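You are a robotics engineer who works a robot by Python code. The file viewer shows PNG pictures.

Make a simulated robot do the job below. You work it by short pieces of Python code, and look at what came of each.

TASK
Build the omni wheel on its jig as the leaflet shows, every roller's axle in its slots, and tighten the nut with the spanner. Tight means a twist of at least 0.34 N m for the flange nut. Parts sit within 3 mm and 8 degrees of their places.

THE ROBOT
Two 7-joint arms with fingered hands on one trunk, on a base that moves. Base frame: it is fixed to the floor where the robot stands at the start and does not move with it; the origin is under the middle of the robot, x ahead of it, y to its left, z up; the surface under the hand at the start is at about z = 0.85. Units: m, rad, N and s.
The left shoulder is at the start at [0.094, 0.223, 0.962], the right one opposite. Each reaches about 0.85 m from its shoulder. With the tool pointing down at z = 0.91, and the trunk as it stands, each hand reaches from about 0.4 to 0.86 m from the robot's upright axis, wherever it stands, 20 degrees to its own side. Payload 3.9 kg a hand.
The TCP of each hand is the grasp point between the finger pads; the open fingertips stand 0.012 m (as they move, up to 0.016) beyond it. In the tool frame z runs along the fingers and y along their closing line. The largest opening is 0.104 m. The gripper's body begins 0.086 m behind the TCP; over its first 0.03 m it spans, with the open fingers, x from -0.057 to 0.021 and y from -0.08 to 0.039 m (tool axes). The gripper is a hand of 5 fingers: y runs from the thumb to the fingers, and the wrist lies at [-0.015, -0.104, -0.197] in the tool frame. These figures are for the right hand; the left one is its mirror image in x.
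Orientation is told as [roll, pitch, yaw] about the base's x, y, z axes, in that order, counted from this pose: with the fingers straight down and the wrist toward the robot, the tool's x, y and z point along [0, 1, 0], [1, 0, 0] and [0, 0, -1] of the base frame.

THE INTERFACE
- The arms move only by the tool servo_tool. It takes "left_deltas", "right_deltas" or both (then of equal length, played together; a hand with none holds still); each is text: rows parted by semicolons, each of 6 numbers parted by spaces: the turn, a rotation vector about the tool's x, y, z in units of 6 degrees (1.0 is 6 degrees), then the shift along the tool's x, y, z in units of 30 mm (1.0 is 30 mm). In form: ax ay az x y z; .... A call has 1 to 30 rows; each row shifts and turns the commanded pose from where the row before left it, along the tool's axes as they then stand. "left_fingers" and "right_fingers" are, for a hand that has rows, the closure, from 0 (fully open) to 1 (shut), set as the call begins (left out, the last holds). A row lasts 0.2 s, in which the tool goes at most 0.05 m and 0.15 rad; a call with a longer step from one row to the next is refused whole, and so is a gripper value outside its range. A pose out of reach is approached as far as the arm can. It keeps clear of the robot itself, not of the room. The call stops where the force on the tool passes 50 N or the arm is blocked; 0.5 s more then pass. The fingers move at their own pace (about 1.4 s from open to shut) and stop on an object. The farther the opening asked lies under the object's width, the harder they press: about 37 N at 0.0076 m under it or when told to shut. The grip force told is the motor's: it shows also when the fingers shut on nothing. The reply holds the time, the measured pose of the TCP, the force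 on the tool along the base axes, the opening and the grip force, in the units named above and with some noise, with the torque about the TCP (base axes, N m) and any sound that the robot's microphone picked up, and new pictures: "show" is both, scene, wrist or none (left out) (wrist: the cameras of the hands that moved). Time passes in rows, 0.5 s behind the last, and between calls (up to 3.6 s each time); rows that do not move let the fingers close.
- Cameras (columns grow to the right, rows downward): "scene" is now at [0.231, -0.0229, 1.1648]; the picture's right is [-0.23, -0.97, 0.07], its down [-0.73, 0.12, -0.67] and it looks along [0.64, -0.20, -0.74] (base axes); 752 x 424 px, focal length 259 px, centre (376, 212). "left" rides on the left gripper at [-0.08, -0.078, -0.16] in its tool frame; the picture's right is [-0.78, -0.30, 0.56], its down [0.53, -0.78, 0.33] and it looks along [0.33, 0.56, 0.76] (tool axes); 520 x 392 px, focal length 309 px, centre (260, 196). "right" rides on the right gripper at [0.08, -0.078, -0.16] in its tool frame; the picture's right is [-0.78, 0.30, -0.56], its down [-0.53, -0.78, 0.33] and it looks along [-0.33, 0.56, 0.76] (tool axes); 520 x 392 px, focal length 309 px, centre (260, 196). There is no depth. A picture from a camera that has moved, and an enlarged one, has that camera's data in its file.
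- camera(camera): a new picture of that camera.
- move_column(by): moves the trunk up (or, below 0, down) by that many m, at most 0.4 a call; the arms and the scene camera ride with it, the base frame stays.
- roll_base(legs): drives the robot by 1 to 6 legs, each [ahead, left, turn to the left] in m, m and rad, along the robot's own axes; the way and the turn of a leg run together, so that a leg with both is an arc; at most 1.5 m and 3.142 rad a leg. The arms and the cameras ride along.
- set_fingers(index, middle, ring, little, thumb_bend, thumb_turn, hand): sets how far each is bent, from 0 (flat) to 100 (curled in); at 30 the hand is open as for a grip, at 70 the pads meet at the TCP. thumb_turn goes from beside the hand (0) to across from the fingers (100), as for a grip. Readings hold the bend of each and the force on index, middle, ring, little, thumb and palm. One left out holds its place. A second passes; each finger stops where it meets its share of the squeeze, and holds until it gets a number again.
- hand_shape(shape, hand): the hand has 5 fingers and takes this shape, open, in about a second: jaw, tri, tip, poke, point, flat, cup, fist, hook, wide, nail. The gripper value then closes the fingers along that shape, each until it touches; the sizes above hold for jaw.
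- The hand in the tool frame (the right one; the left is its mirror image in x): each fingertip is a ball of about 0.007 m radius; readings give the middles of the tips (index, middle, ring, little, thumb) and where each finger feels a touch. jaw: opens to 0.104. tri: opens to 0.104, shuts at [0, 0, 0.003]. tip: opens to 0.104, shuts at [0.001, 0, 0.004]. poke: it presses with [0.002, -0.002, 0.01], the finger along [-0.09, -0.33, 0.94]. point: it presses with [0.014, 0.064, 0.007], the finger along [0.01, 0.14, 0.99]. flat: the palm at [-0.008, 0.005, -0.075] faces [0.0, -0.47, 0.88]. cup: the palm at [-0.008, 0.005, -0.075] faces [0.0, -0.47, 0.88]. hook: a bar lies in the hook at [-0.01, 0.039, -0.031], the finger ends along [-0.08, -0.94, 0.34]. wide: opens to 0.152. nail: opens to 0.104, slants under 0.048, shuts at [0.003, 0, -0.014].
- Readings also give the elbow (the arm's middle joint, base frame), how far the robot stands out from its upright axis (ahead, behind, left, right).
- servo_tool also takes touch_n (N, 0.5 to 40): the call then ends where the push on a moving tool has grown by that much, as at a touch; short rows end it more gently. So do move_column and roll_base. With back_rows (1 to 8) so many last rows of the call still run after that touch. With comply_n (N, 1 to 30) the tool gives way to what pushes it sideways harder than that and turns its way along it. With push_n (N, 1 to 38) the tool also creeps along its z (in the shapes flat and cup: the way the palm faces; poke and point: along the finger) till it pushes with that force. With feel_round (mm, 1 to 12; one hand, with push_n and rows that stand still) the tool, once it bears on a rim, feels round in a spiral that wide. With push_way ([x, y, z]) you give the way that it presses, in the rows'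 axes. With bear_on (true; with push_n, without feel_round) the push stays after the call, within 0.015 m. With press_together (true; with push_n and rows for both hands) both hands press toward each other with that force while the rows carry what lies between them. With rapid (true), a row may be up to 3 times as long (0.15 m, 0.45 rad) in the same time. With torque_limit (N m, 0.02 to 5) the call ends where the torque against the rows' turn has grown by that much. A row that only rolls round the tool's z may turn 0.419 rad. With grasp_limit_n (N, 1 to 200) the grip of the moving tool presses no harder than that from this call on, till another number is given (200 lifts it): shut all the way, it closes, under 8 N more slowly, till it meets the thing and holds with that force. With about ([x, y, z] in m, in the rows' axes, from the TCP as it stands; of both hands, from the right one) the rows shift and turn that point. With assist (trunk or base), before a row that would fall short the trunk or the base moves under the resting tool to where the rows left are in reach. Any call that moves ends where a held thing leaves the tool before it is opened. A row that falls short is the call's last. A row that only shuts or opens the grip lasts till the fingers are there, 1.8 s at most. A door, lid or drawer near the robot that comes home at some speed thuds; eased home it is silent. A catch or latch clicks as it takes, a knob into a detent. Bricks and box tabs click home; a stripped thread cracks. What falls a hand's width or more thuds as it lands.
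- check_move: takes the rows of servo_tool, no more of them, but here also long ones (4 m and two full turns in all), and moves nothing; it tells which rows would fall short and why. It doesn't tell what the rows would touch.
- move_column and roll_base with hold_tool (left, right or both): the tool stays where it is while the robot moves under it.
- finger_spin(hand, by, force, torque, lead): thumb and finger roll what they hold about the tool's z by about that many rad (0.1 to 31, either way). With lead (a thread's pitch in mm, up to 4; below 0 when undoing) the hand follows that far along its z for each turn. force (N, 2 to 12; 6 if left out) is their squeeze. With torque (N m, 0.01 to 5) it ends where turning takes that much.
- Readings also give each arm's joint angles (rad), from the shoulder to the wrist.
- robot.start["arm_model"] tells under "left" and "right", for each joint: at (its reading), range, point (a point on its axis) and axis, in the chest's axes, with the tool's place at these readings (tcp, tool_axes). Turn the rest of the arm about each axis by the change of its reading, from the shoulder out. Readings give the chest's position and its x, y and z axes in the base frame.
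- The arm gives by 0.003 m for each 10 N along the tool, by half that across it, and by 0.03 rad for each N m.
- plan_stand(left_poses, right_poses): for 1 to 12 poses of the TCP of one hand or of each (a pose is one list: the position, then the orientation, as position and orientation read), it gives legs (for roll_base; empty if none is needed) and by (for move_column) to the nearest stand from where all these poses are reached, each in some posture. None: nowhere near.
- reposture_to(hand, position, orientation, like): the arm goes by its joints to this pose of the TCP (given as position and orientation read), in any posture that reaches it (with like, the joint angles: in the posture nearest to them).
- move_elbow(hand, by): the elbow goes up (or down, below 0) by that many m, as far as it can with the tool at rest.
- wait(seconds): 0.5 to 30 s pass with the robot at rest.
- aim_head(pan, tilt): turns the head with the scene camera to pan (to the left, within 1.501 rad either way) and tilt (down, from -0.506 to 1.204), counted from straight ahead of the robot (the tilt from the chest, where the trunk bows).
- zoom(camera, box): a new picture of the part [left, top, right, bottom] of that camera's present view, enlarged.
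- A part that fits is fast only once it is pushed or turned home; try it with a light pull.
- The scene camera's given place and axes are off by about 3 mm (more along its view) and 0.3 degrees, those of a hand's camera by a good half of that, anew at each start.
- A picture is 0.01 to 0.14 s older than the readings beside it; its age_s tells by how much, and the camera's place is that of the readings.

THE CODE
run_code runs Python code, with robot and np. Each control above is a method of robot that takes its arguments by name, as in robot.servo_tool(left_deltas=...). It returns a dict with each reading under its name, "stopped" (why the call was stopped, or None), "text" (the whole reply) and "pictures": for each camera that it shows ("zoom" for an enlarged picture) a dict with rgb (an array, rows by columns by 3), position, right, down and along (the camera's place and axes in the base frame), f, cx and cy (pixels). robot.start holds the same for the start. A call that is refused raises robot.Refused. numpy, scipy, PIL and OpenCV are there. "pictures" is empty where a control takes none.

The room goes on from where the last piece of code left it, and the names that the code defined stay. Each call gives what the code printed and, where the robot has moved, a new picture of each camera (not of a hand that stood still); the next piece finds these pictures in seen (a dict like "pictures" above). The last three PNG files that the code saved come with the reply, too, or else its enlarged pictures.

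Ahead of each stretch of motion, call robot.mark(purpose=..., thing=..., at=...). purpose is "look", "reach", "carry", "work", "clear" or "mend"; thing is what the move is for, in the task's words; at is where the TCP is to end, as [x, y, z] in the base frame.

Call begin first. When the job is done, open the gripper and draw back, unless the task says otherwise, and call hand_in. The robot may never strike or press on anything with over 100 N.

Request:
begin()

```text
The code runs in /workdir/runs/start0.
time: 0.0
left_position: [0.585, 0.1197, 1.1375]
left_orientation: [0.002, 0.001, 0.0]
left_contact_force: [0.1, 0.4, 0.0]
left_torque: [0.02, -0.01, 0.0]
left_gripper_width: 0.1035
left_gripper_force: 0.0
left_shape: jaw
left_bend: [30.0, 30.0, 30.0, 30.0, 30.0, 97.0]
left_finger forces: [0.0, 0.0, 0.0, 0.0, 0.1, 0.0]
left_fingertips: [[-0.0068, 0.0582, 0.0032], [0.0103, 0.0588, 0.0039], [0.0284, 0.0596, -0.0001], [0.043, 0.0565, -0.0193], [0.0009, -0.0593, 0.0029]]
left_joint angles: [2.309, 0.3, -0.923, 1.192, 1.131, -2.014, 0.723]
left_elbow: [0.377, 0.3078, 1.1076]
right_position: [0.4754, -0.3582, 1.1502]
right_orientation: [0.001, 0.003, -0.001]
right_contact_force: [-0.4, 0.0, -0.2]
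right_torque: [-0.02, -0.02, 0.0]
right_gripper_width: 0.1036
right_gripper_force: 0.2
right_shape: jaw
right_bend: [30.0, 30.0, 30.0, 30.0, 30.0, 97.0]
right_finger forces: [0.1, 0.0, 0.0, 0.0, 0.1, 0.1]
right_fingertips: [[0.0052, 0.0579, 0.004], [-0.011, 0.0583, 0.0042], [-0.0275, 0.0588, 0.0001], [-0.0431, 0.0573, -0.0186], [0.0003, -0.0584, 0.0017]]
right_joint angles: [2.555, 0.965, -1.159, 1.452, 1.538, -2.014, 0.485]
right_elbow: [0.2465, -0.4808, 1.0955]
trunk travel left (down, up): [-0.1, 0.291]
robot x, y, heading: [0.0019, 0.0001, 0.001]
stands out: [0.662, 0.446, 0.384, 0.555]
chest position: [0.0581, -0.0005, 0.9732]
chest axes: [[0.9545, 0.0004, -0.2981], [0.0, 1.0, 0.0012], [0.2981, -0.0011, 0.9545]]
head pan, tilt: [-0.241, 0.543]
at 0 s; pictures: scene, right, left
```

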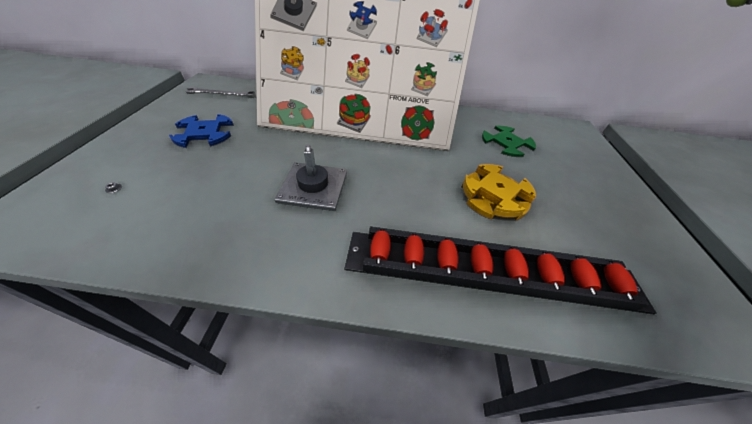

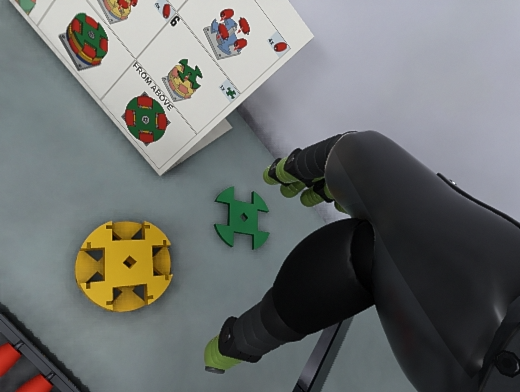

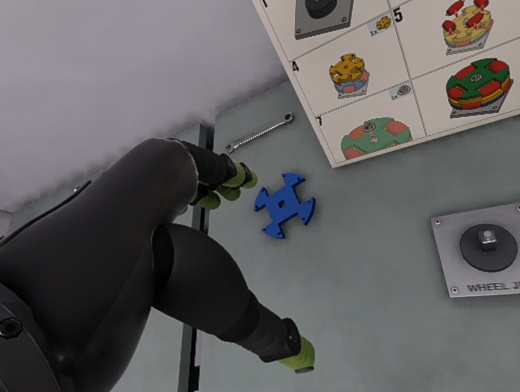

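```python
import numpy as np, cv2, os, json
from PIL import Image
print(robot.start.keys())
print({k:(v if k!='rgb' else v.shape) for k,v in robot.start['pictures']['scene'].items()})
print(robot.start['arm_model'])
def save(p,name):
    Image.fromarray(p['rgb']).save(name)
r=robot.zoom(camera='scene',box=[245,0,485,155]); 
print(r['text'])
print({k:(v if k!='rgb' else v.shape) for k,v in r['pictures']['zoom'].items()})
save(r['pictures']['zoom'],'a.png')
r=robot.zoom(camera='right',box=[0,0,320,180]); save(r['pictures']['zoom'],'b.png')
r=robot.zoom(camera='left',box=[260,0,520,180]); save(r['pictures']['zoom'],'c.png')
```

```text
dict_keys(['stopped', 'text', 'time', 'left_position', 'left_orientation', 'left_contact_force', 'left_torque', 'left_gripper_width', 'left_gripper_force', 'left_shape', 'left_bend', 'left_finger forces', 'left_fingertips', 'left_joint angles', 'left_elbow', 'right_position', 'right_orientation', 'right_contact_force', 'right_torque', 'right_gripper_width', 'right_gripper_force', 'right_shape', 'right_bend', 'right_finger forces', 'right_fingertips', 'right_joint angles', 'right_elbow', 'trunk travel left (down, up)', 'robot x, y, heading', 'stands out', 'chest position', 'chest axes', 'head pan, tilt', 'pictures', 'arm_model'])
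{'position': array([ 0.231 , -0.0229,  1.1648]), 'right': array([-0.2283, -0.9711,  0.0702]), 'down': array([-0.734 ,  0.1243, -0.6676]), 'along': array([ 0.6396, -0.2039, -0.7412]), 'f': 258.6, 'cx': 376.0, 'cy': 212.0, 'age_s': 0.04, 'rgb': (424, 752, 3)}
{'left': {'at': [2.30855, 0.30107, -0.9231, 1.19189, 1.1308, -2.01411, 0.72344], 'range': [[-1.15192, 2.96706], [-0.40143, 2.56563], [-2.56563, 2.56563], [0.03491, 2.51327], [-2.86234, 2.86234], [-2.00713, 2.00713], [-3.00197, 3.00197]], 'point': [[0.0372, 0.1547, -0.0001], [0.0372, 0.2242, -0.0002], [0.1065, 0.2534, 0.0631], [0.2635, 0.3063, 0.2229], [0.2826, 0.2597, 0.3079], [0.2918, 0.1369, 0.4726], [0.3365, 0.1368, 0.4406]], 'axis': [[-0.0004, -1.0, 0.0011], [-0.6747, 0.0011, 0.7381], [-0.705, -0.297, -0.644], [0.6699, -0.577, -0.4672], [-0.0445, 0.597, -0.801], [-0.3851, -0.7501, -0.5376], [-0.8136, 0.001, 0.5814]], 'slides': [False, False, False, False, False, False, False], 'tcp': [0.4506, 0.1216, 0.3157], 'tool_axes': [[0.0004, 1.0, -0.0012], [0.954, 0.0, 0.2999], [0.2999, -0.0013, -0.954]]}, 'right': {'at': [2.55569, 0.96447, -1.15855, 1.45246, 1.53798, -2.01341, 0.48503], 'range': [[-1.15192, 2.96706], [-0.40143, 2.56563], [-2.56563, 2.56563], [0.03491, 2.51327], [-2.86234, 2.86234], [-2.00713, 2.00713], [-3.00197, 3.00197]], 'point': [[0.0371, -0.1524, 0.0002], [0.037, -0.2219, 0.0003], [0.0678, -0.3026, 0.0471], [0.1413, -0.4805, 0.1734], [0.1586, -0.4572, 0.2678], [0.1826, -0.3703, 0.4527], [0.2274, -0.3704, 0.4207]], 'axis': [[-0.0004, -1.0, 0.0011], [0.8348, -0.0009, -0.5505], [0.3134, -0.8213, 0.4766], [-0.9462, -0.2277, 0.2298], [0.1166, 0.4224, 0.8989], [0.2706, -0.8843, 0.3805], [0.8136, -0.0012, -0.5814]], 'slides': [False, False, False, False, False, False, False], 'tcp': [0.3414, -0.3556, 0.2958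], 'tool_axes': [[0.0006, 1.0, -0.0012], [0.954, -0.0002, 0.2999], [0.2999, -0.0013, -0.954]]}}
2.74 times; it has an f, cx and cy of its own
{'position': array([ 0.231 , -0.0229,  1.1648]), 'right': array([-0.2283, -0.9711,  0.0702]), 'down': array([-0.734 ,  0.1243, -0.6676]), 'along': array([ 0.6396, -0.2039, -0.7412]), 'f': 707.3, 'cx': 406.1, 'cy': 579.9, 'age_s': 0.04, 'rgb': (424, 752, 3)}
at 0 s; pictures: a.png, b.png, c.png
```

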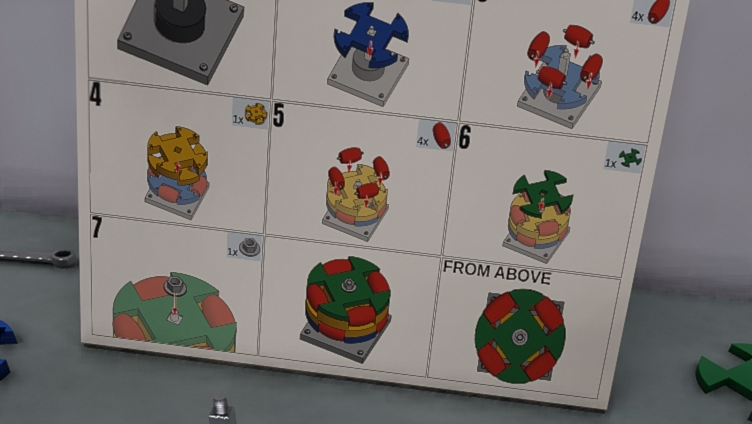

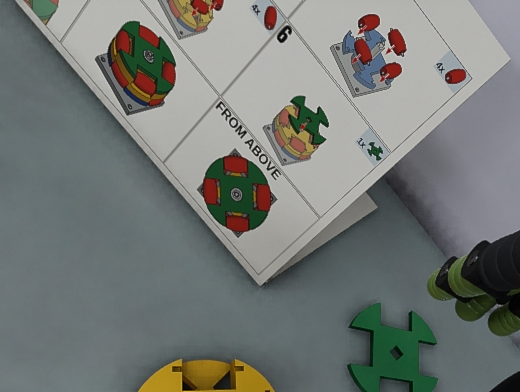

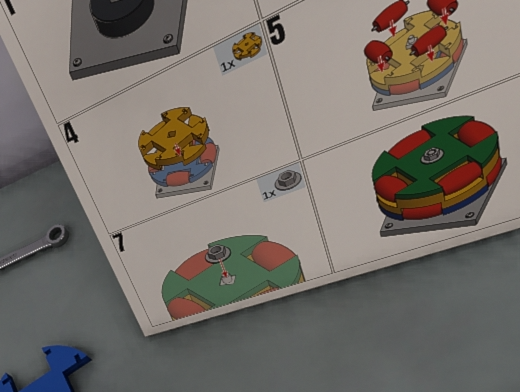

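```python
def zoom(cam,box,name=None):
    r=robot.zoom(camera=cam,box=[int(round(b)) for b in box]); p=r['pictures']['zoom']
    if name: save(p,name)
    return p
Z={}
Z['jig']=zoom('scene',[250,135,375,215],'a.png')
Z['blue']=zoom('scene',[140,80,265,155],'b.png')
Z['yel']=zoom('scene',[430,115,570,225],'c.png')
```

```text
at 0 s; pictures: a.png, b.png, c.png
```

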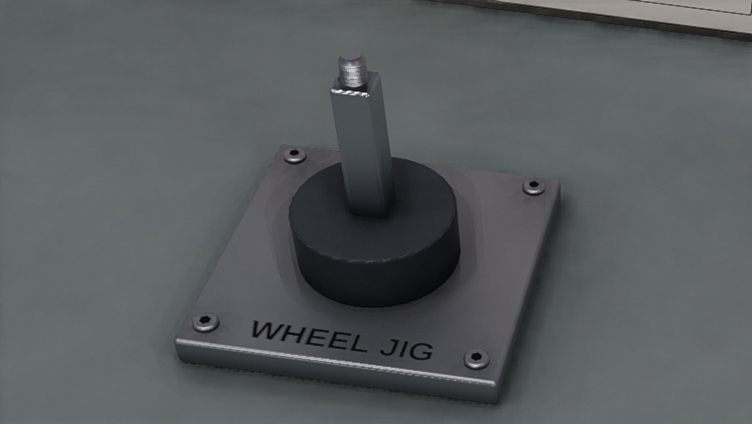

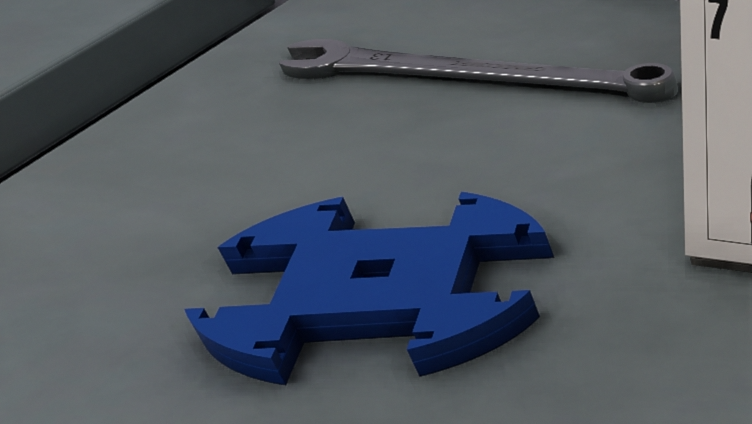

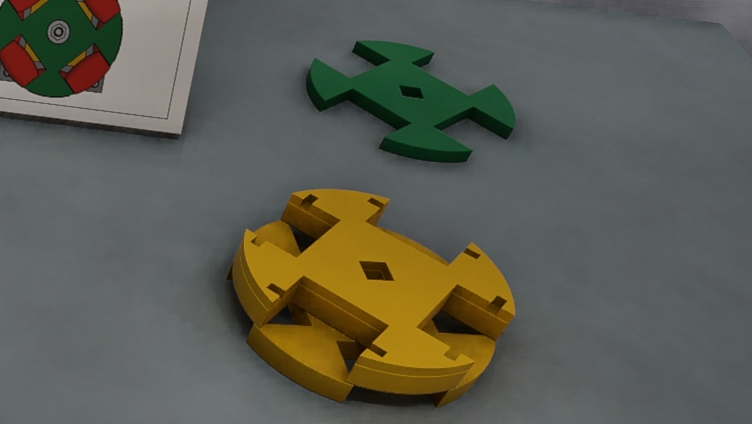

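```python
Z['rol']=zoom('scene',[340,215,510,305],'a.png')
Z['nut']=zoom('scene',[80,165,150,210],'b.png')
Z['ryel']=zoom('right',[65,210,185,320],'c.png')
```

```text
at 0 s; pictures: a.png, b.png, c.png
```

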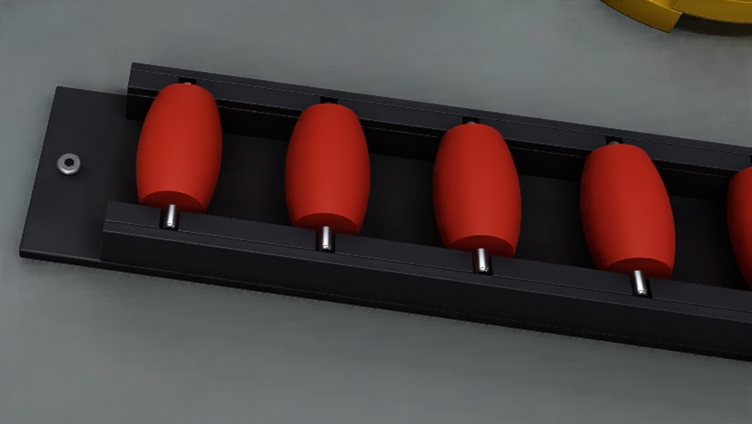

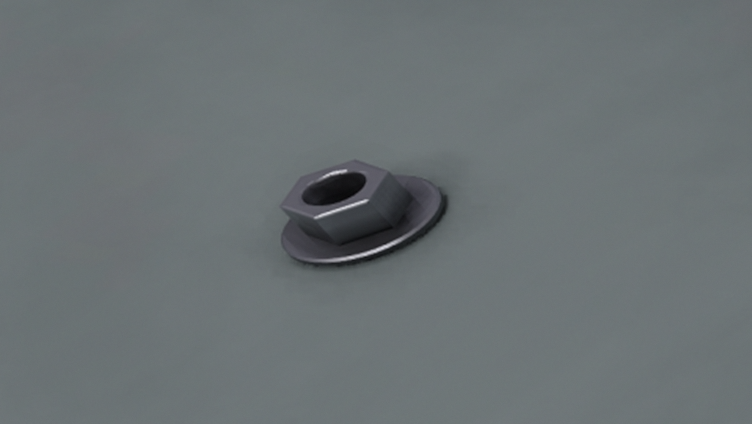

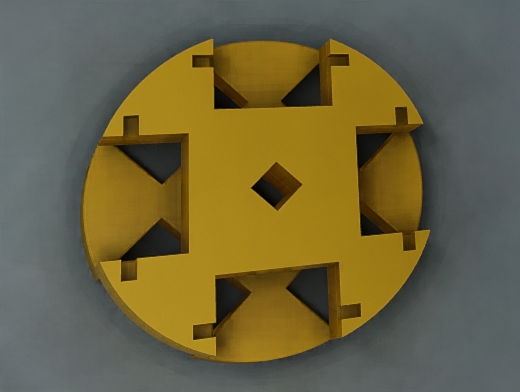

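```python
Z['lblue']=zoom('left',[235,165,335,245],'a.png')
Z['ljig']=zoom('left',[410,190,520,305],'b.png')
Z['lspan']=zoom('left',[210,95,310,170],'c.png')
```

```text
at 0 s; pictures: a.png, b.png, c.png
```

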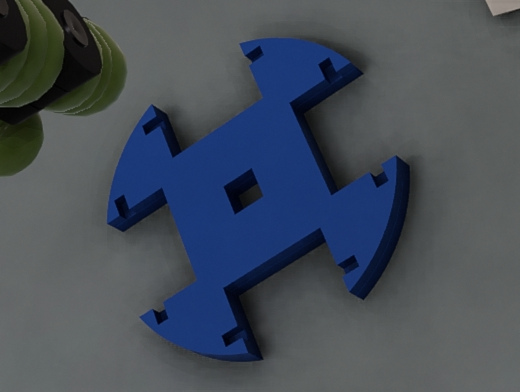

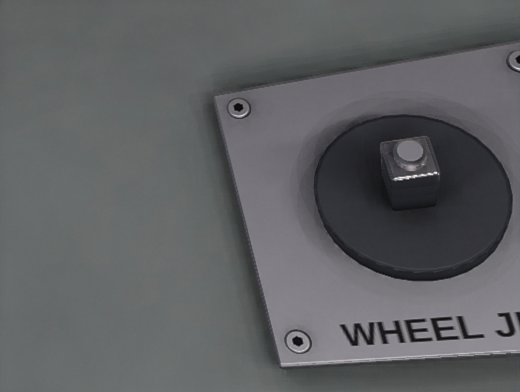

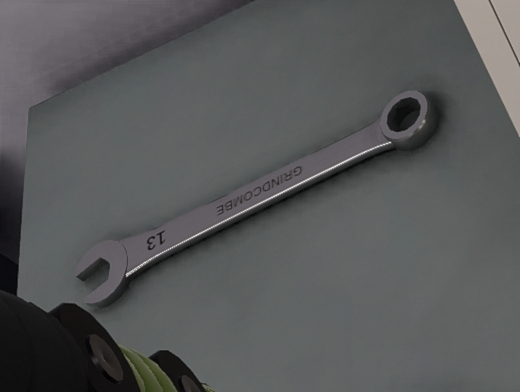

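```python
def ray(p,u,v):
    d=p['along']+p['right']*(u-p['cx'])/p['f']+p['down']*(v-p['cy'])/p['f']
    return np.array(p['position'],float), d/np.linalg.norm(d)
def onz(p,u,v,z):
    o,d=ray(p,u,v); return o+d*(z-o[2])/d[2]
def proj(p,X):
    X=np.asarray(X,float); d=X-p['position']
    R=np.array([p['right'],p['down'],p['along']]).T
    c=d@np.linalg.inv(R).T
    return np.stack([p['cx']+p['f']*c[...,0]/c[...,2],p['cy']+p['f']*c[...,1]/c[...,2]],-1)
def tri(*obs):
    A=np.zeros((3,3));b=np.zeros(3);rs=[]
    for p,u,v in obs:
        o,d=ray(p,u,v);M=np.eye(3)-np.outer(d,d);A+=M;b+=M@o;rs.append((o,M))
    X=np.linalg.solve(A,b)
    return X,[round(float(np.linalg.norm(M@(X-o)))*1000,2) for o,M in rs]
np.set_printoptions(precision=4,suppress=True,linewidth=150)
print('jig screw back-left',tri((Z['jig'],294,154),(Z['ljig'],238,107)))
print('jig screw front-left',tri((Z['jig'],205,321),(Z['ljig'],298,341)))
print('jig corner front-left top',tri((Z['jig'],175,340),(Z['ljig'],280,363)))
print('stud top',tri((Z['jig'],351,59),(Z['ljig'],409,151)))
print('blue hole',tri((Z['blue'],372.5,268),(Z['lblue'],243,191)))
print('blue tip',tri((Z['blue'],185,309),(Z['lblue'],139,317)))
print('blue tip',tri((Z['blue'],461,192),(Z['lblue'],239,43)))
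print('yel hole',tri((Z['yel'],376,271),(Z['ryel'],276.5,185.5)))
print('ring',tri((Z['blue'],647,73),(Z['lspan'],404,114)))
Z['l1']=zoom('scene',[250,0,400,85],'a.png')
Z['l2']=zoom('scene',[340,0,490,85],'b.png')
Z['l3']=zoom('scene',[320,75,470,160],'c.png')
```

```text
jig screw back-left (array([0.6361, 0.0111, 0.8586]), [0.63, 0.63])
jig screw front-left (array([0.5567, 0.0404, 0.8584]), [0.77, 0.77])
jig corner front-left top (array([0.553 , 0.0495, 0.8553]), [0.55, 0.55])
stud top (array([ 0.5817, -0.014 ,  0.9314]), [0.78, 0.78])
blue hole (array([0.7888, 0.198 , 0.8571]), [0.05, 0.05])
blue tip (array([0.7686, 0.2544, 0.8564]), [0.03, 0.03])
blue tip (array([0.8448, 0.1766, 0.8566]), [0.16, 0.16])
yel hole (array([ 0.5042, -0.3289,  0.878 ]), [1.18, 1.18])
ring (array([0.9511, 0.1158, 0.8554]), [0.53, 0.53])
at 0 s; pictures: a.png, b.png, c.png
```

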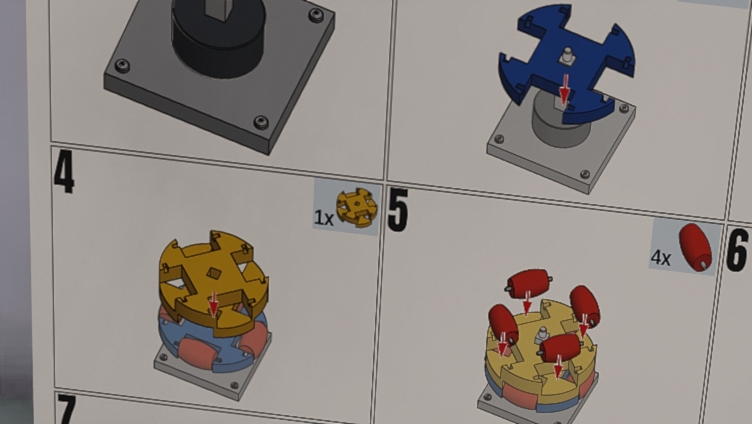

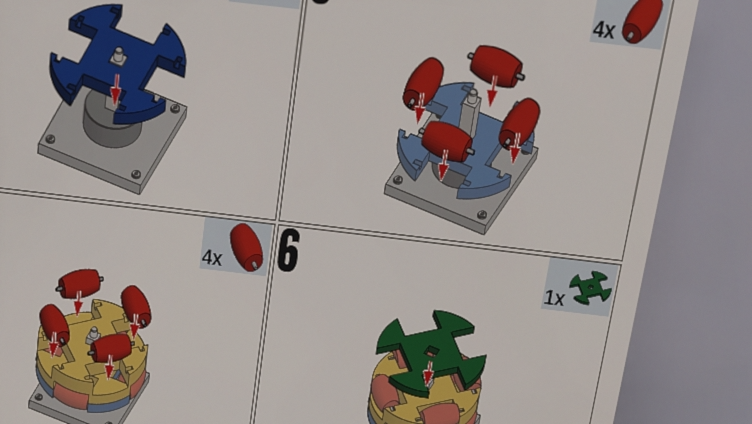

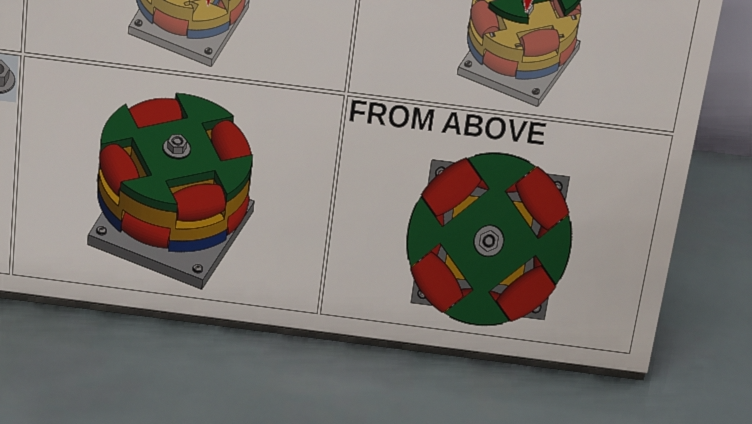

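```python
def rect(p,c,z,half=0.06,res=0.00015,yaw=0.0,grid=0.01):
    # top view: picture up = +x (turned by yaw), picture left = +y
    n=int(2*half/res); s=(np.arange(n)-n/2+0.5)*res
    U,V=np.meshgrid(s,s)
    ex=np.array([np.cos(yaw),np.sin(yaw)]);ey=np.array([-np.sin(yaw),np.cos(yaw)])
    X=np.zeros((n,n,3));X[...,:2]=np.array(c[:2])+(-V)[...,None]*ex+(-U)[...,None]*ey;X[...,2]=z
    uv=proj(p,X).astype(np.float32)
    im=cv2.remap(p['rgb'],uv[...,0]-0.5,uv[...,1]-0.5,cv2.INTER_CUBIC)
    im=np.clip((im/255.0)**0.7*255,0,255).astype(np.uint8).copy()
    if grid:
        ov=im.copy()
        k=int(half/grid)
        for i in range(-k,k+1):
            q=int(round(n/2+i*grid/res-0.5))
            col=(255,255,255) if i else (255,0,255)
            cv2.line(ov,(q,0),(q,n),col,1);cv2.line(ov,(0,q),(n,q),col,1)
        im=cv2.addWeighted(ov,0.35,im,0.65,0)
    return im
def sv(im,name): Image.fromarray(im).save(name)
sv(rect(Z['lblue'],[0.7888,0.198],0.857),'a.png')
sv(rect(Z['ryel'],[0.5042,-0.3289],0.878),'b.png')
sv(rect(Z['ljig'],[0.5817,-0.014],0.856,half=0.075),'c.png')
```

```text
at 0 s; pictures: a.png, b.png, c.png
```

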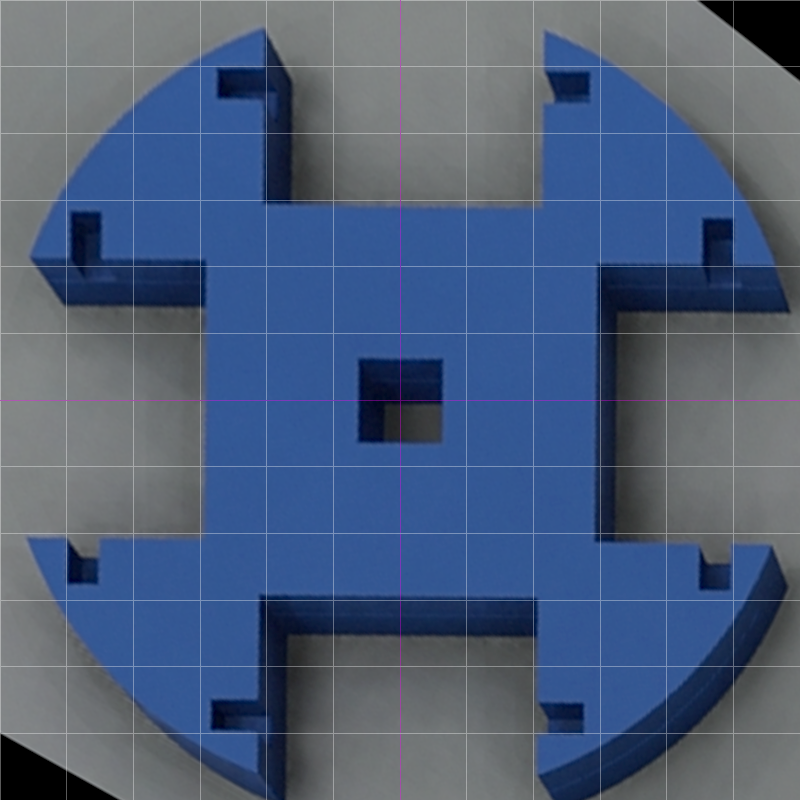

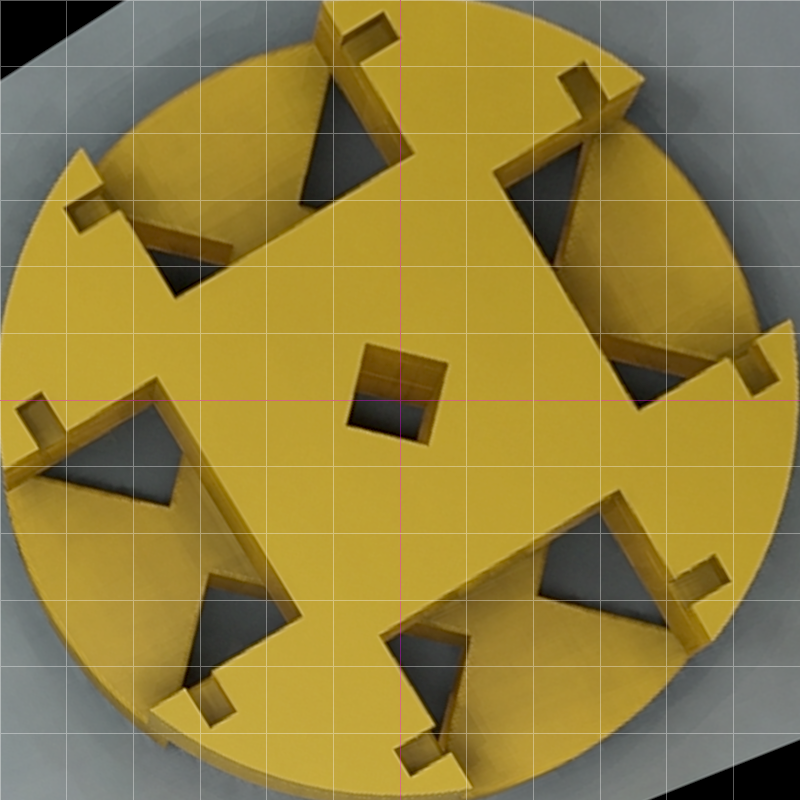

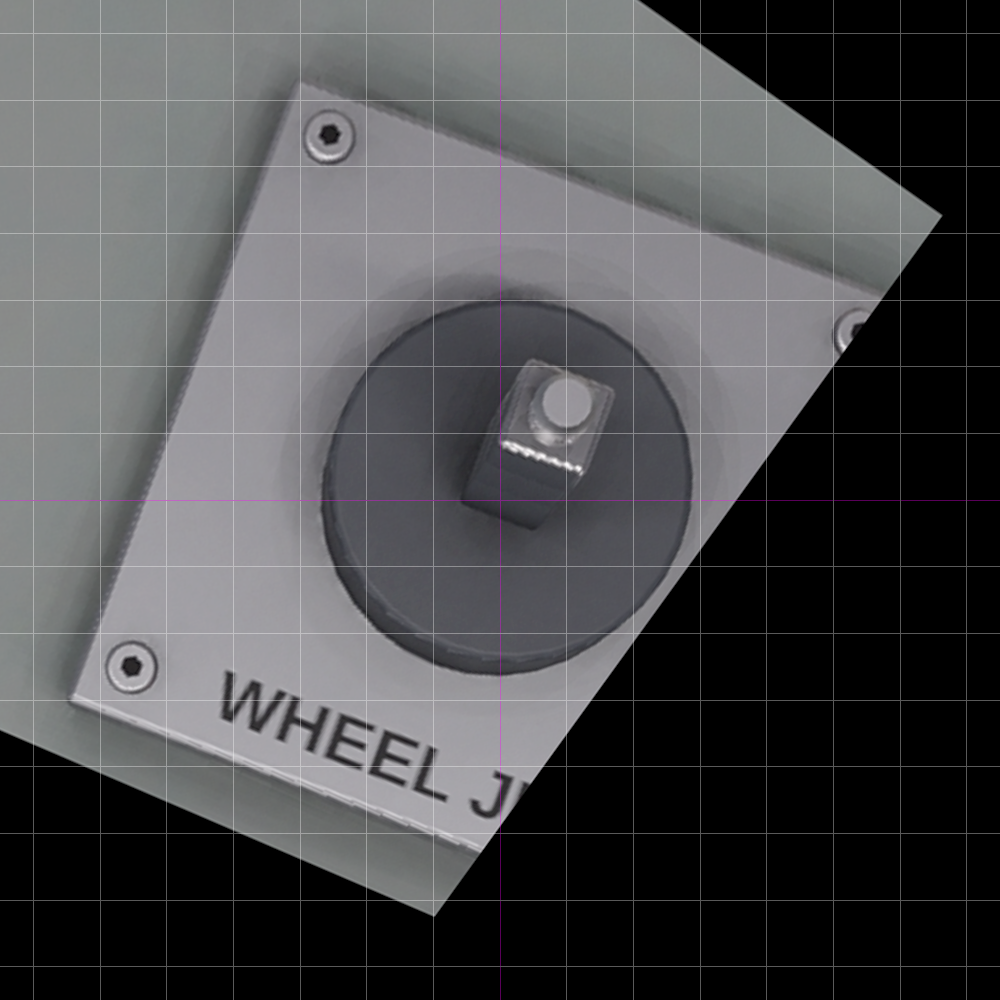

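```python
Z['rol1']=zoom('scene',[340,215,465,285],'a.png')
Z['rol2']=zoom('scene',[535,245,660,316],'b.png')
Z['rrol']=zoom('right',[0,300,120,392],'c.png')
Z['rgreen']=zoom('right',[195,178,290,256])
Z['green']=zoom('scene',[465,112,555,168])
```

```text
at 0 s; pictures: a.png, b.png, c.png
```

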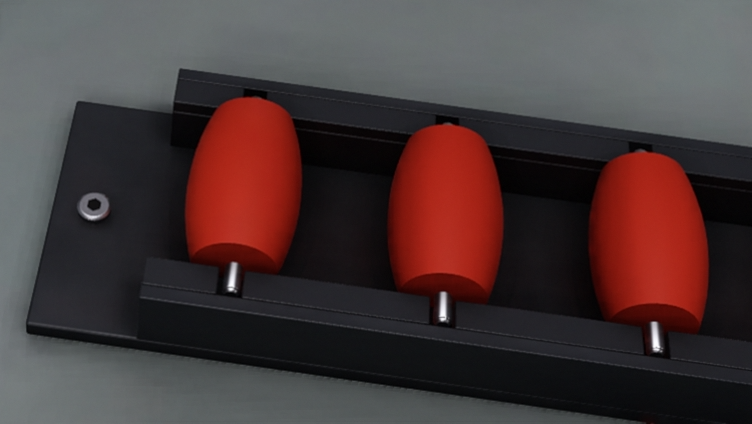

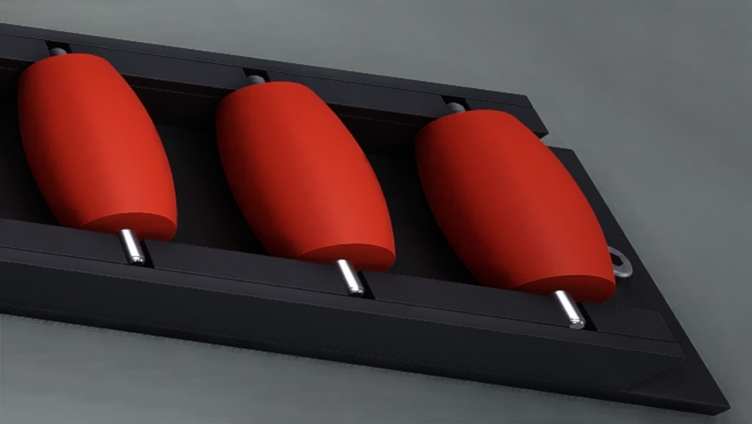

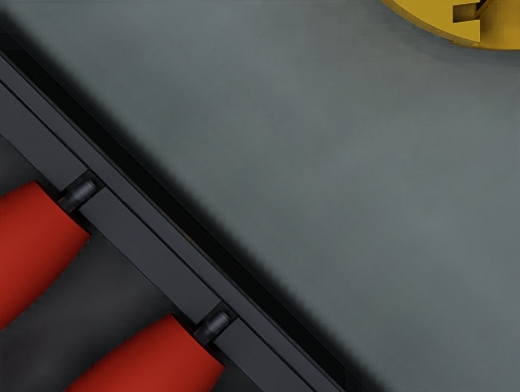

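```python
Z['rack']=zoom('scene',[335,190,665,330])
zz=0.868
for nm,uv in [('rol1',(231,277)),('rol1',(442,307)),('rol1',(654,339)),('rol2',(131,246)),('rol2',(350,276)),('rol2',(569,310))]:
    print(nm,onz(Z[nm],*uv,zz))
print(onz(Z['rrol'],96,182,zz),onz(Z['rrol'],228,315,zz))
print('far axle', [onz(Z['rol2'],*uv,zz) for uv in [(57,50),(254,78),(455,106)]])
sv(rect(Z['rack'],[0.40,-0.2],zz,half=0.17,res=0.0003,yaw=-0.35),'a.png')
sv(rect(Z['rgreen'],onz(Z['rgreen'],260,196,0.855),0.855,half=0.07),'b.png')
print(onz(Z['rgreen'],260,196,0.855))
sv(Z['green']['rgb'],'c.png')
```

```text
rol1 [ 0.4019 -0.0878  0.868 ]
rol1 [ 0.3858 -0.1317  0.868 ]
rol1 [ 0.3694 -0.1752  0.868 ]
rol2 [ 0.3216 -0.307   0.868 ]
rol2 [ 0.3056 -0.3513  0.868 ]
rol2 [ 0.2891 -0.3945  0.868 ]
[ 0.3843 -0.2761  0.868 ] [ 0.3677 -0.3202  0.868 ]
far axle [array([ 0.3692, -0.3245,  0.868 ]), array([ 0.3531, -0.3681,  0.868 ]), array([ 0.3368, -0.4124,  0.868 ])]
[ 0.6695 -0.462   0.855 ]
at 0 s; pictures: a.png, b.png, c.png
```

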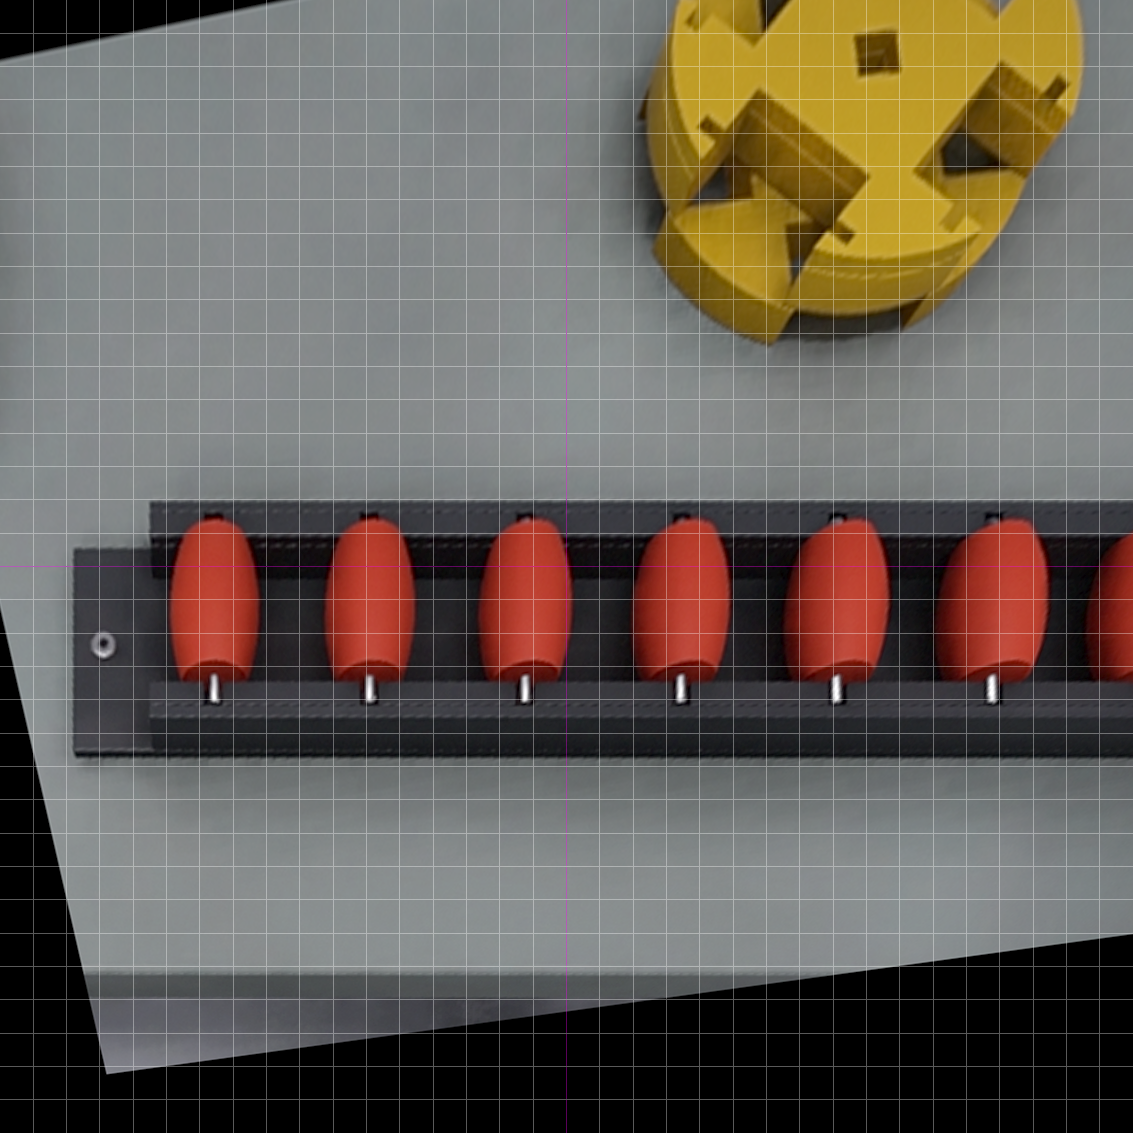

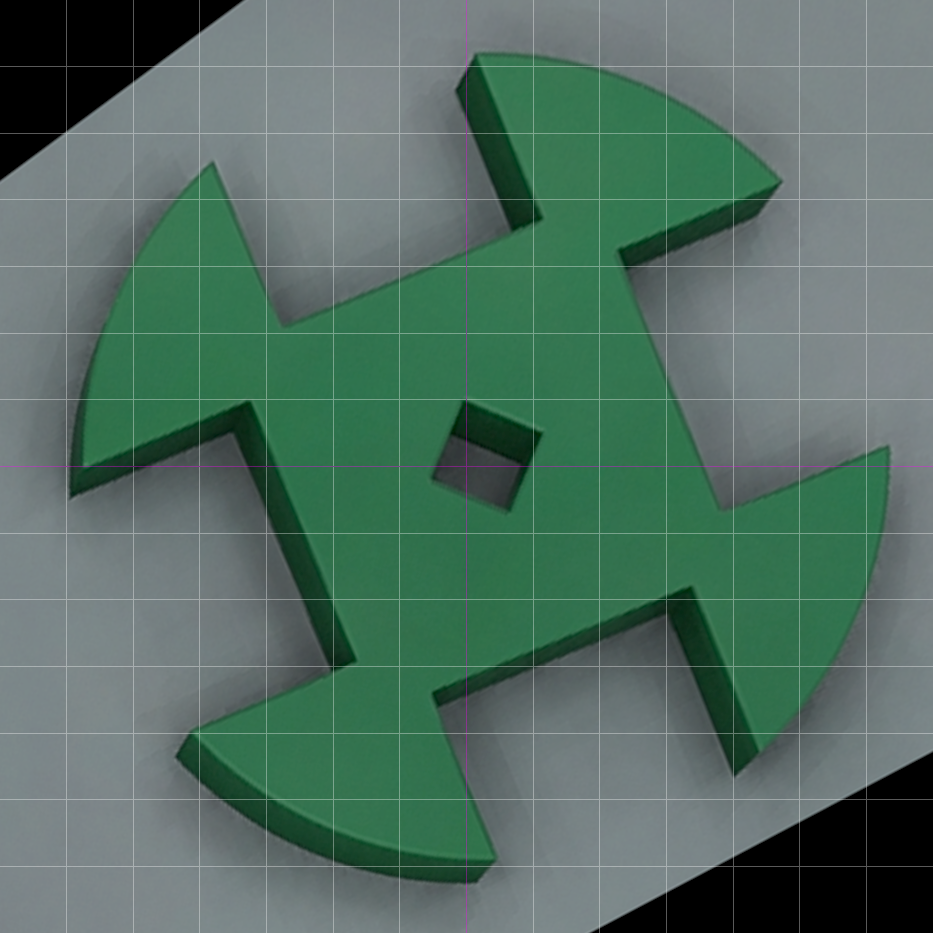

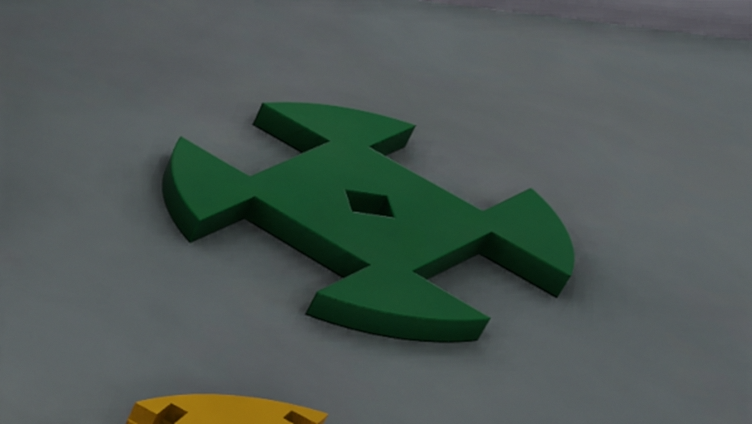

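```python
import time
for k in Z: print(k,Z[k]['position'],Z[k]['along'],Z[k]['f'],Z[k]['cx'],Z[k]['cy'])
lib=r'''
import numpy as np, cv2
from PIL import Image
from scipy.spatial.transform import Rotation as Ro
from scipy.optimize import least_squares
from scipy.ndimage import map_coordinates, gaussian_filter
def Rz(a): return Ro.from_rotvec([0,0,a]).as_matrix()
def camR(p):
    R=np.array([p['right'],p['down'],p['along']],float).T
    U,S,Vt=np.linalg.svd(R); return U@Vt
def corr(p,c):
    # c: 6 numbers, shift (m) and turn (rad) in the camera's own frame
    R=camR(p); q=dict(p); q['position']=np.array(p['position'],float)+R@np.array(c[:3])
    R2=R@Ro.from_rotvec(c[3:6]).as_matrix(); q['right'],q['down'],q['along']=R2.T
    return q
def seg(a,b,n,m=0.12):
    a=np.array(a,float);b=np.array(b,float);t=np.linspace(m,1-m,n)[:,None]
    return a+(b-a)*t, np.tile((b-a)/np.linalg.norm(b-a),(n,1))
def arc(R,a0,a1,n,z=0,c=(0,0)):
    t=np.linspace(a0,a1,n)
    return np.c_[c[0]+R*np.cos(t),c[1]+R*np.sin(t),np.full(n,z)],np.c_[-np.sin(t),np.cos(t),np.zeros(n)]
def cat(L): return np.vstack([l[0] for l in L]),np.vstack([l[1] for l in L])
def plate_edges(D,slots=True,holeyaw=0.0,hole=True):
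    R,a,w,sr,sw,sl,h=D
    L=[];e=np.sqrt(R*R-w*w)
    for k in range(4):
        M=Rz(k*np.pi/2);l=[seg([a,-w,0],[a,w,0],10,0.06)]
        for s in (1,-1):
            if slots:
                l+=[seg([a,s*w,0],[sr-sw/2,s*w,0],5),seg([sr+sw/2,s*w,0],[e,s*w,0],2,0.3)]
                l+=[seg([sr-sw/2,s*w,0],[sr-sw/2,s*sl,0],2,0.35),seg([sr+sw/2,s*w,0],[sr+sw/2,s*sl,0],2,0.35),seg([sr-sw/2,s*sl,0],[sr+sw/2,s*sl,0],2,0.35)]
            else: l+=[seg([a,s*w,0],[e,s*w,0],8)]
        t0=np.arcsin(w/R); l.append(arc(R,t0+0.05,np.pi/2-t0-0.05,12))
        P,T=cat(l);L.append((P@M.T,T@M.T))
        if hole:
            P,T=seg([h/2,-h/2,0],[h/2,h/2,0],5,0.2);M=Rz(k*np.pi/2+holeyaw);L.append((P@M.T,T@M.T))
    return cat(L)
def find_edges(p,P,T,search,minstr=3.0,sig=0.8):
    # search in px; gives found points, normals, weights
    uv=proj(p,P);t=proj(p,P+T*1e-4)-uv;t/=np.linalg.norm(t,axis=1)[:,None]+1e-12;n=np.c_[-t[:,1],t[:,0]]
    im=p['rgb'].astype(float);im=np.sqrt(im/255)*255
    H,W=im.shape[:2];s=np.arange(-search-1,search+1.01,0.25)
    prof=0
    chans=[gaussian_filter(im[...,c],sig) for c in range(3)]
    for o in (-1.5,-0.75,0,0.75,1.5):
        q=uv[:,None,:]+n[:,None,:]*s[None,:,None]+t[:,None,:]*o
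        prof=prof+np.stack([map_coordinates(ch,[q[...,1]-0.5,q[...,0]-0.5],order=1,mode='nearest') for ch in chans],-1)/5
    g=np.linalg.norm(prof[:,4:]-prof[:,:-4],axis=2);ss=s[2:-2]
    gw=g*np.exp(-0.5*(ss/(search*0.9))**2)
    i=gw.argmax(1);off=np.zeros(len(P));st=np.zeros(len(P))
    for k in range(len(P)):
        j=i[k]
        while 0<j<len(ss)-1 and max(g[k,j-1],g[k,j+1])>g[k,j]: j+=1 if g[k,j+1]>g[k,j-1] else -1
        if j==0 or j==len(ss)-1: continue
        lo=max(0,j-4);hi=min(len(ss),j+5);wv=np.clip(g[k,lo:hi]-0.6*g[k,j],0,None)
        off[k]=(ss[lo:hi]*wv).sum()/(wv.sum()+1e-9);st[k]=g[k,j]
    ok=(st>minstr)&(uv[:,0]>3)&(uv[:,0]<W-3)&(uv[:,1]>3)&(uv[:,1]<H-3)
    return uv+n*off[:,None],n,ok
def draw(p,P,name=None,ok=None,scale=1,im=None,col=(0,255,255)):
    if im is None:
        im=np.clip((p['rgb']/255.0)**0.7*255,0,255).astype(np.uint8)
        if scale!=1: im=cv2.resize(im,None,fx=scale,fy=scale,interpolation=cv2.INTER_CUBIC)
        im=im.copy()
    for k,(u,v) in enumerate(proj(p,P)*scale):
        if abs(u)<1e4 and abs(v)<1e4: cv2.circle(im,(int(round((u-0.5)*16)),int(round((v-0.5)*16))),16,col if ok is None or ok[k] else (255,0,255),-1,cv2.LINE_AA,4)
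    if name: Image.fromarray(im).save(name)
    return im
def place(PT,x,y,z,yaw,tx=0,ty=0):
    M=Ro.from_rotvec([tx,ty,0]).as_matrix()@Rz(yaw)
    return PT[0]@M.T+np.array([x,y,z]),PT[1]@M.T
def fit(x0,model,prior=None,searches=(8,4,2.5),verbose=True,minstr=3.0,fs=0.6):
    # model(x) -> list of (picture, P, T)
    x=np.array(x0,float)
    for s in searches:
        meas=[find_edges(p,P,T,s,minstr) for p,P,T in model(x)]
        def res(x):
            r=[(((proj(p,P)-m[0])*m[1]).sum(1))[m[2]] for (p,P,T),m in zip(model(x),meas)]
            r=np.concatenate(r); sc=max(fs,s/5); r=np.sign(r)*sc*np.sqrt(np.log1p((r/sc)**2))
            return np.concatenate([r,prior(x)]) if prior else r
        sol=least_squares(res,x,x_scale=1e-3,diff_step=None,method='lm');x=sol.x
    out=[]
    for (p,P,T),m in zip(model(x),meas):
        r=((proj(p,P)-m[0])*m[1]).sum(1);out.append((int(m[2].sum()),len(P),round(float(np.median(abs(r[m[2]]))),2) if m[2].any() else None))
    if verbose: print('fit',out)
    return x,meas
'''
open('lib.py','w').write(lib);exec(lib)
D0=np.array([0.0593,0.0294,0.0209,0.0473,0.0045,0.0279,0.0126])
def m(x): return [(Z['lblue'],)+place(plate_edges(x[3:10]),x[0],x[1],0.857,x[2])]
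xb,me=fit([0.7888,0.198,-0.012,*D0],m);print(xb[:3],xb[3:]*1000)
draw(*m(xb)[0][:2],'a.png',me[0][2],2)
def m(x): return [(Z['ryel'],)+place(plate_edges(x[3:10],holeyaw=np.pi/4),x[0],x[1],0.878,x[2])]
xy,me=fit([0.5048,-0.3285,0.545,*D0],m);print(xy[:3],xy[3:]*1000)
draw(*m(xy)[0][:2],'b.png',me[0][2],2)
def m(x): return [(Z['rgreen'],)+place(plate_edges(x[3:10],False,holeyaw=np.pi/4),x[0],x[1],0.855,x[2])]
xg,me=fit([0.671,-0.465,0.40,*D0],m,prior=lambda x:(x[6:9]-D0[3:6])*1e4);print(xg[:3],xg[3:]*1000)
draw(*m(xg)[0][:2],'c.png',me[0][2],2)
```

```text
jig [ 0.231  -0.0229  1.1648] [ 0.6396 -0.2039 -0.7412] 1370.4 712.6 408.1
blue [ 0.231  -0.0229  1.1648] [ 0.6396 -0.2039 -0.7412] 1461.8 1356.9 746.2
yel [ 0.231  -0.0229  1.1648] [ 0.6396 -0.2039 -0.7412] 996.7 -102.0 373.9
rol [ 0.231  -0.0229  1.1648] [ 0.6396 -0.2039 -0.7412] 1143.8 159.2 -0.3
nut [ 0.231  -0.0229  1.1648] [ 0.6396 -0.2039 -0.7412] 2436.3 2835.2 442.8
ryel [ 0.399  -0.2788  1.3114] [ 0.5535 -0.3354 -0.7623] 1099.6 741.1 -49.9
lblue [0.51   0.0382 1.297 ] [ 0.5541  0.3343 -0.7624] 1512.0 137.5 151.9
ljig [0.51   0.0382 1.297 ] [ 0.5541  0.3343 -0.7624] 1051.8 -366.3 20.5
lspan [0.51   0.0382 1.297 ] [ 0.5541  0.3343 -0.7624] 1604.5 260.0 526.2
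l1 [ 0.231  -0.0229  1.1648] [ 0.6396 -0.2039 -0.7412] 1289.8 630.4 1057.5
l2 [ 0.231  -0.0229  1.1648] [ 0.6396 -0.2039 -0.7412] 1289.8 181.5 1057.5
l3 [ 0.231  -0.0229  1.1648] [ 0.6396 -0.2039 -0.7412] 1289.8 281.2 683.4
rol1 [ 0.231  -0.0229  1.1648] [ 0.6396 -0.2039 -0.7412] 1555.6 216.6 -16.6
rol2 [ 0.231  -0.0229  1.1648] [ 0.6396 -0.2039 -0.7412] 1544.2 -946.8 -197.1
rrol [ 0.399  -0.2788  1.3114] [ 0.5535 -0.3354 -0.7623] 1314.7 1107.8 -443.1
rgreen [ 0.399  -0.2788  1.3114] [ 0.5535 -0.3354 -0.7623] 1550.7 347.9 90.5
green [ 0.231  -0.0229  1.1648] [ 0.6396 -0.2039 -0.7412] 1957.8 -638.6 757.1
rack [ 0.231  -0.0229  1.1648] [ 0.6396 -0.2039 -0.7412] 589.2 93.4 102.6
fit [(212, 212, 0.1)]
[ 0.7886  0.1979 -0.0099] [59.7697 29.2939 20.9177 47.3852  4.5903 27.8823 12.5212]
fit [(212, 212, 0.06)]
[ 0.5051 -0.3285  0.5481] [60.1821 29.4728 21.0342 47.6747  4.7775 28.1421 12.6567]
fit [(172, 172, 0.1)]
[ 0.6711 -0.465   0.388 ] [60.5659 29.651  21.1789 47.3     4.5    27.9    12.9882]
at 0 s; pictures: a.png, b.png, c.png
```

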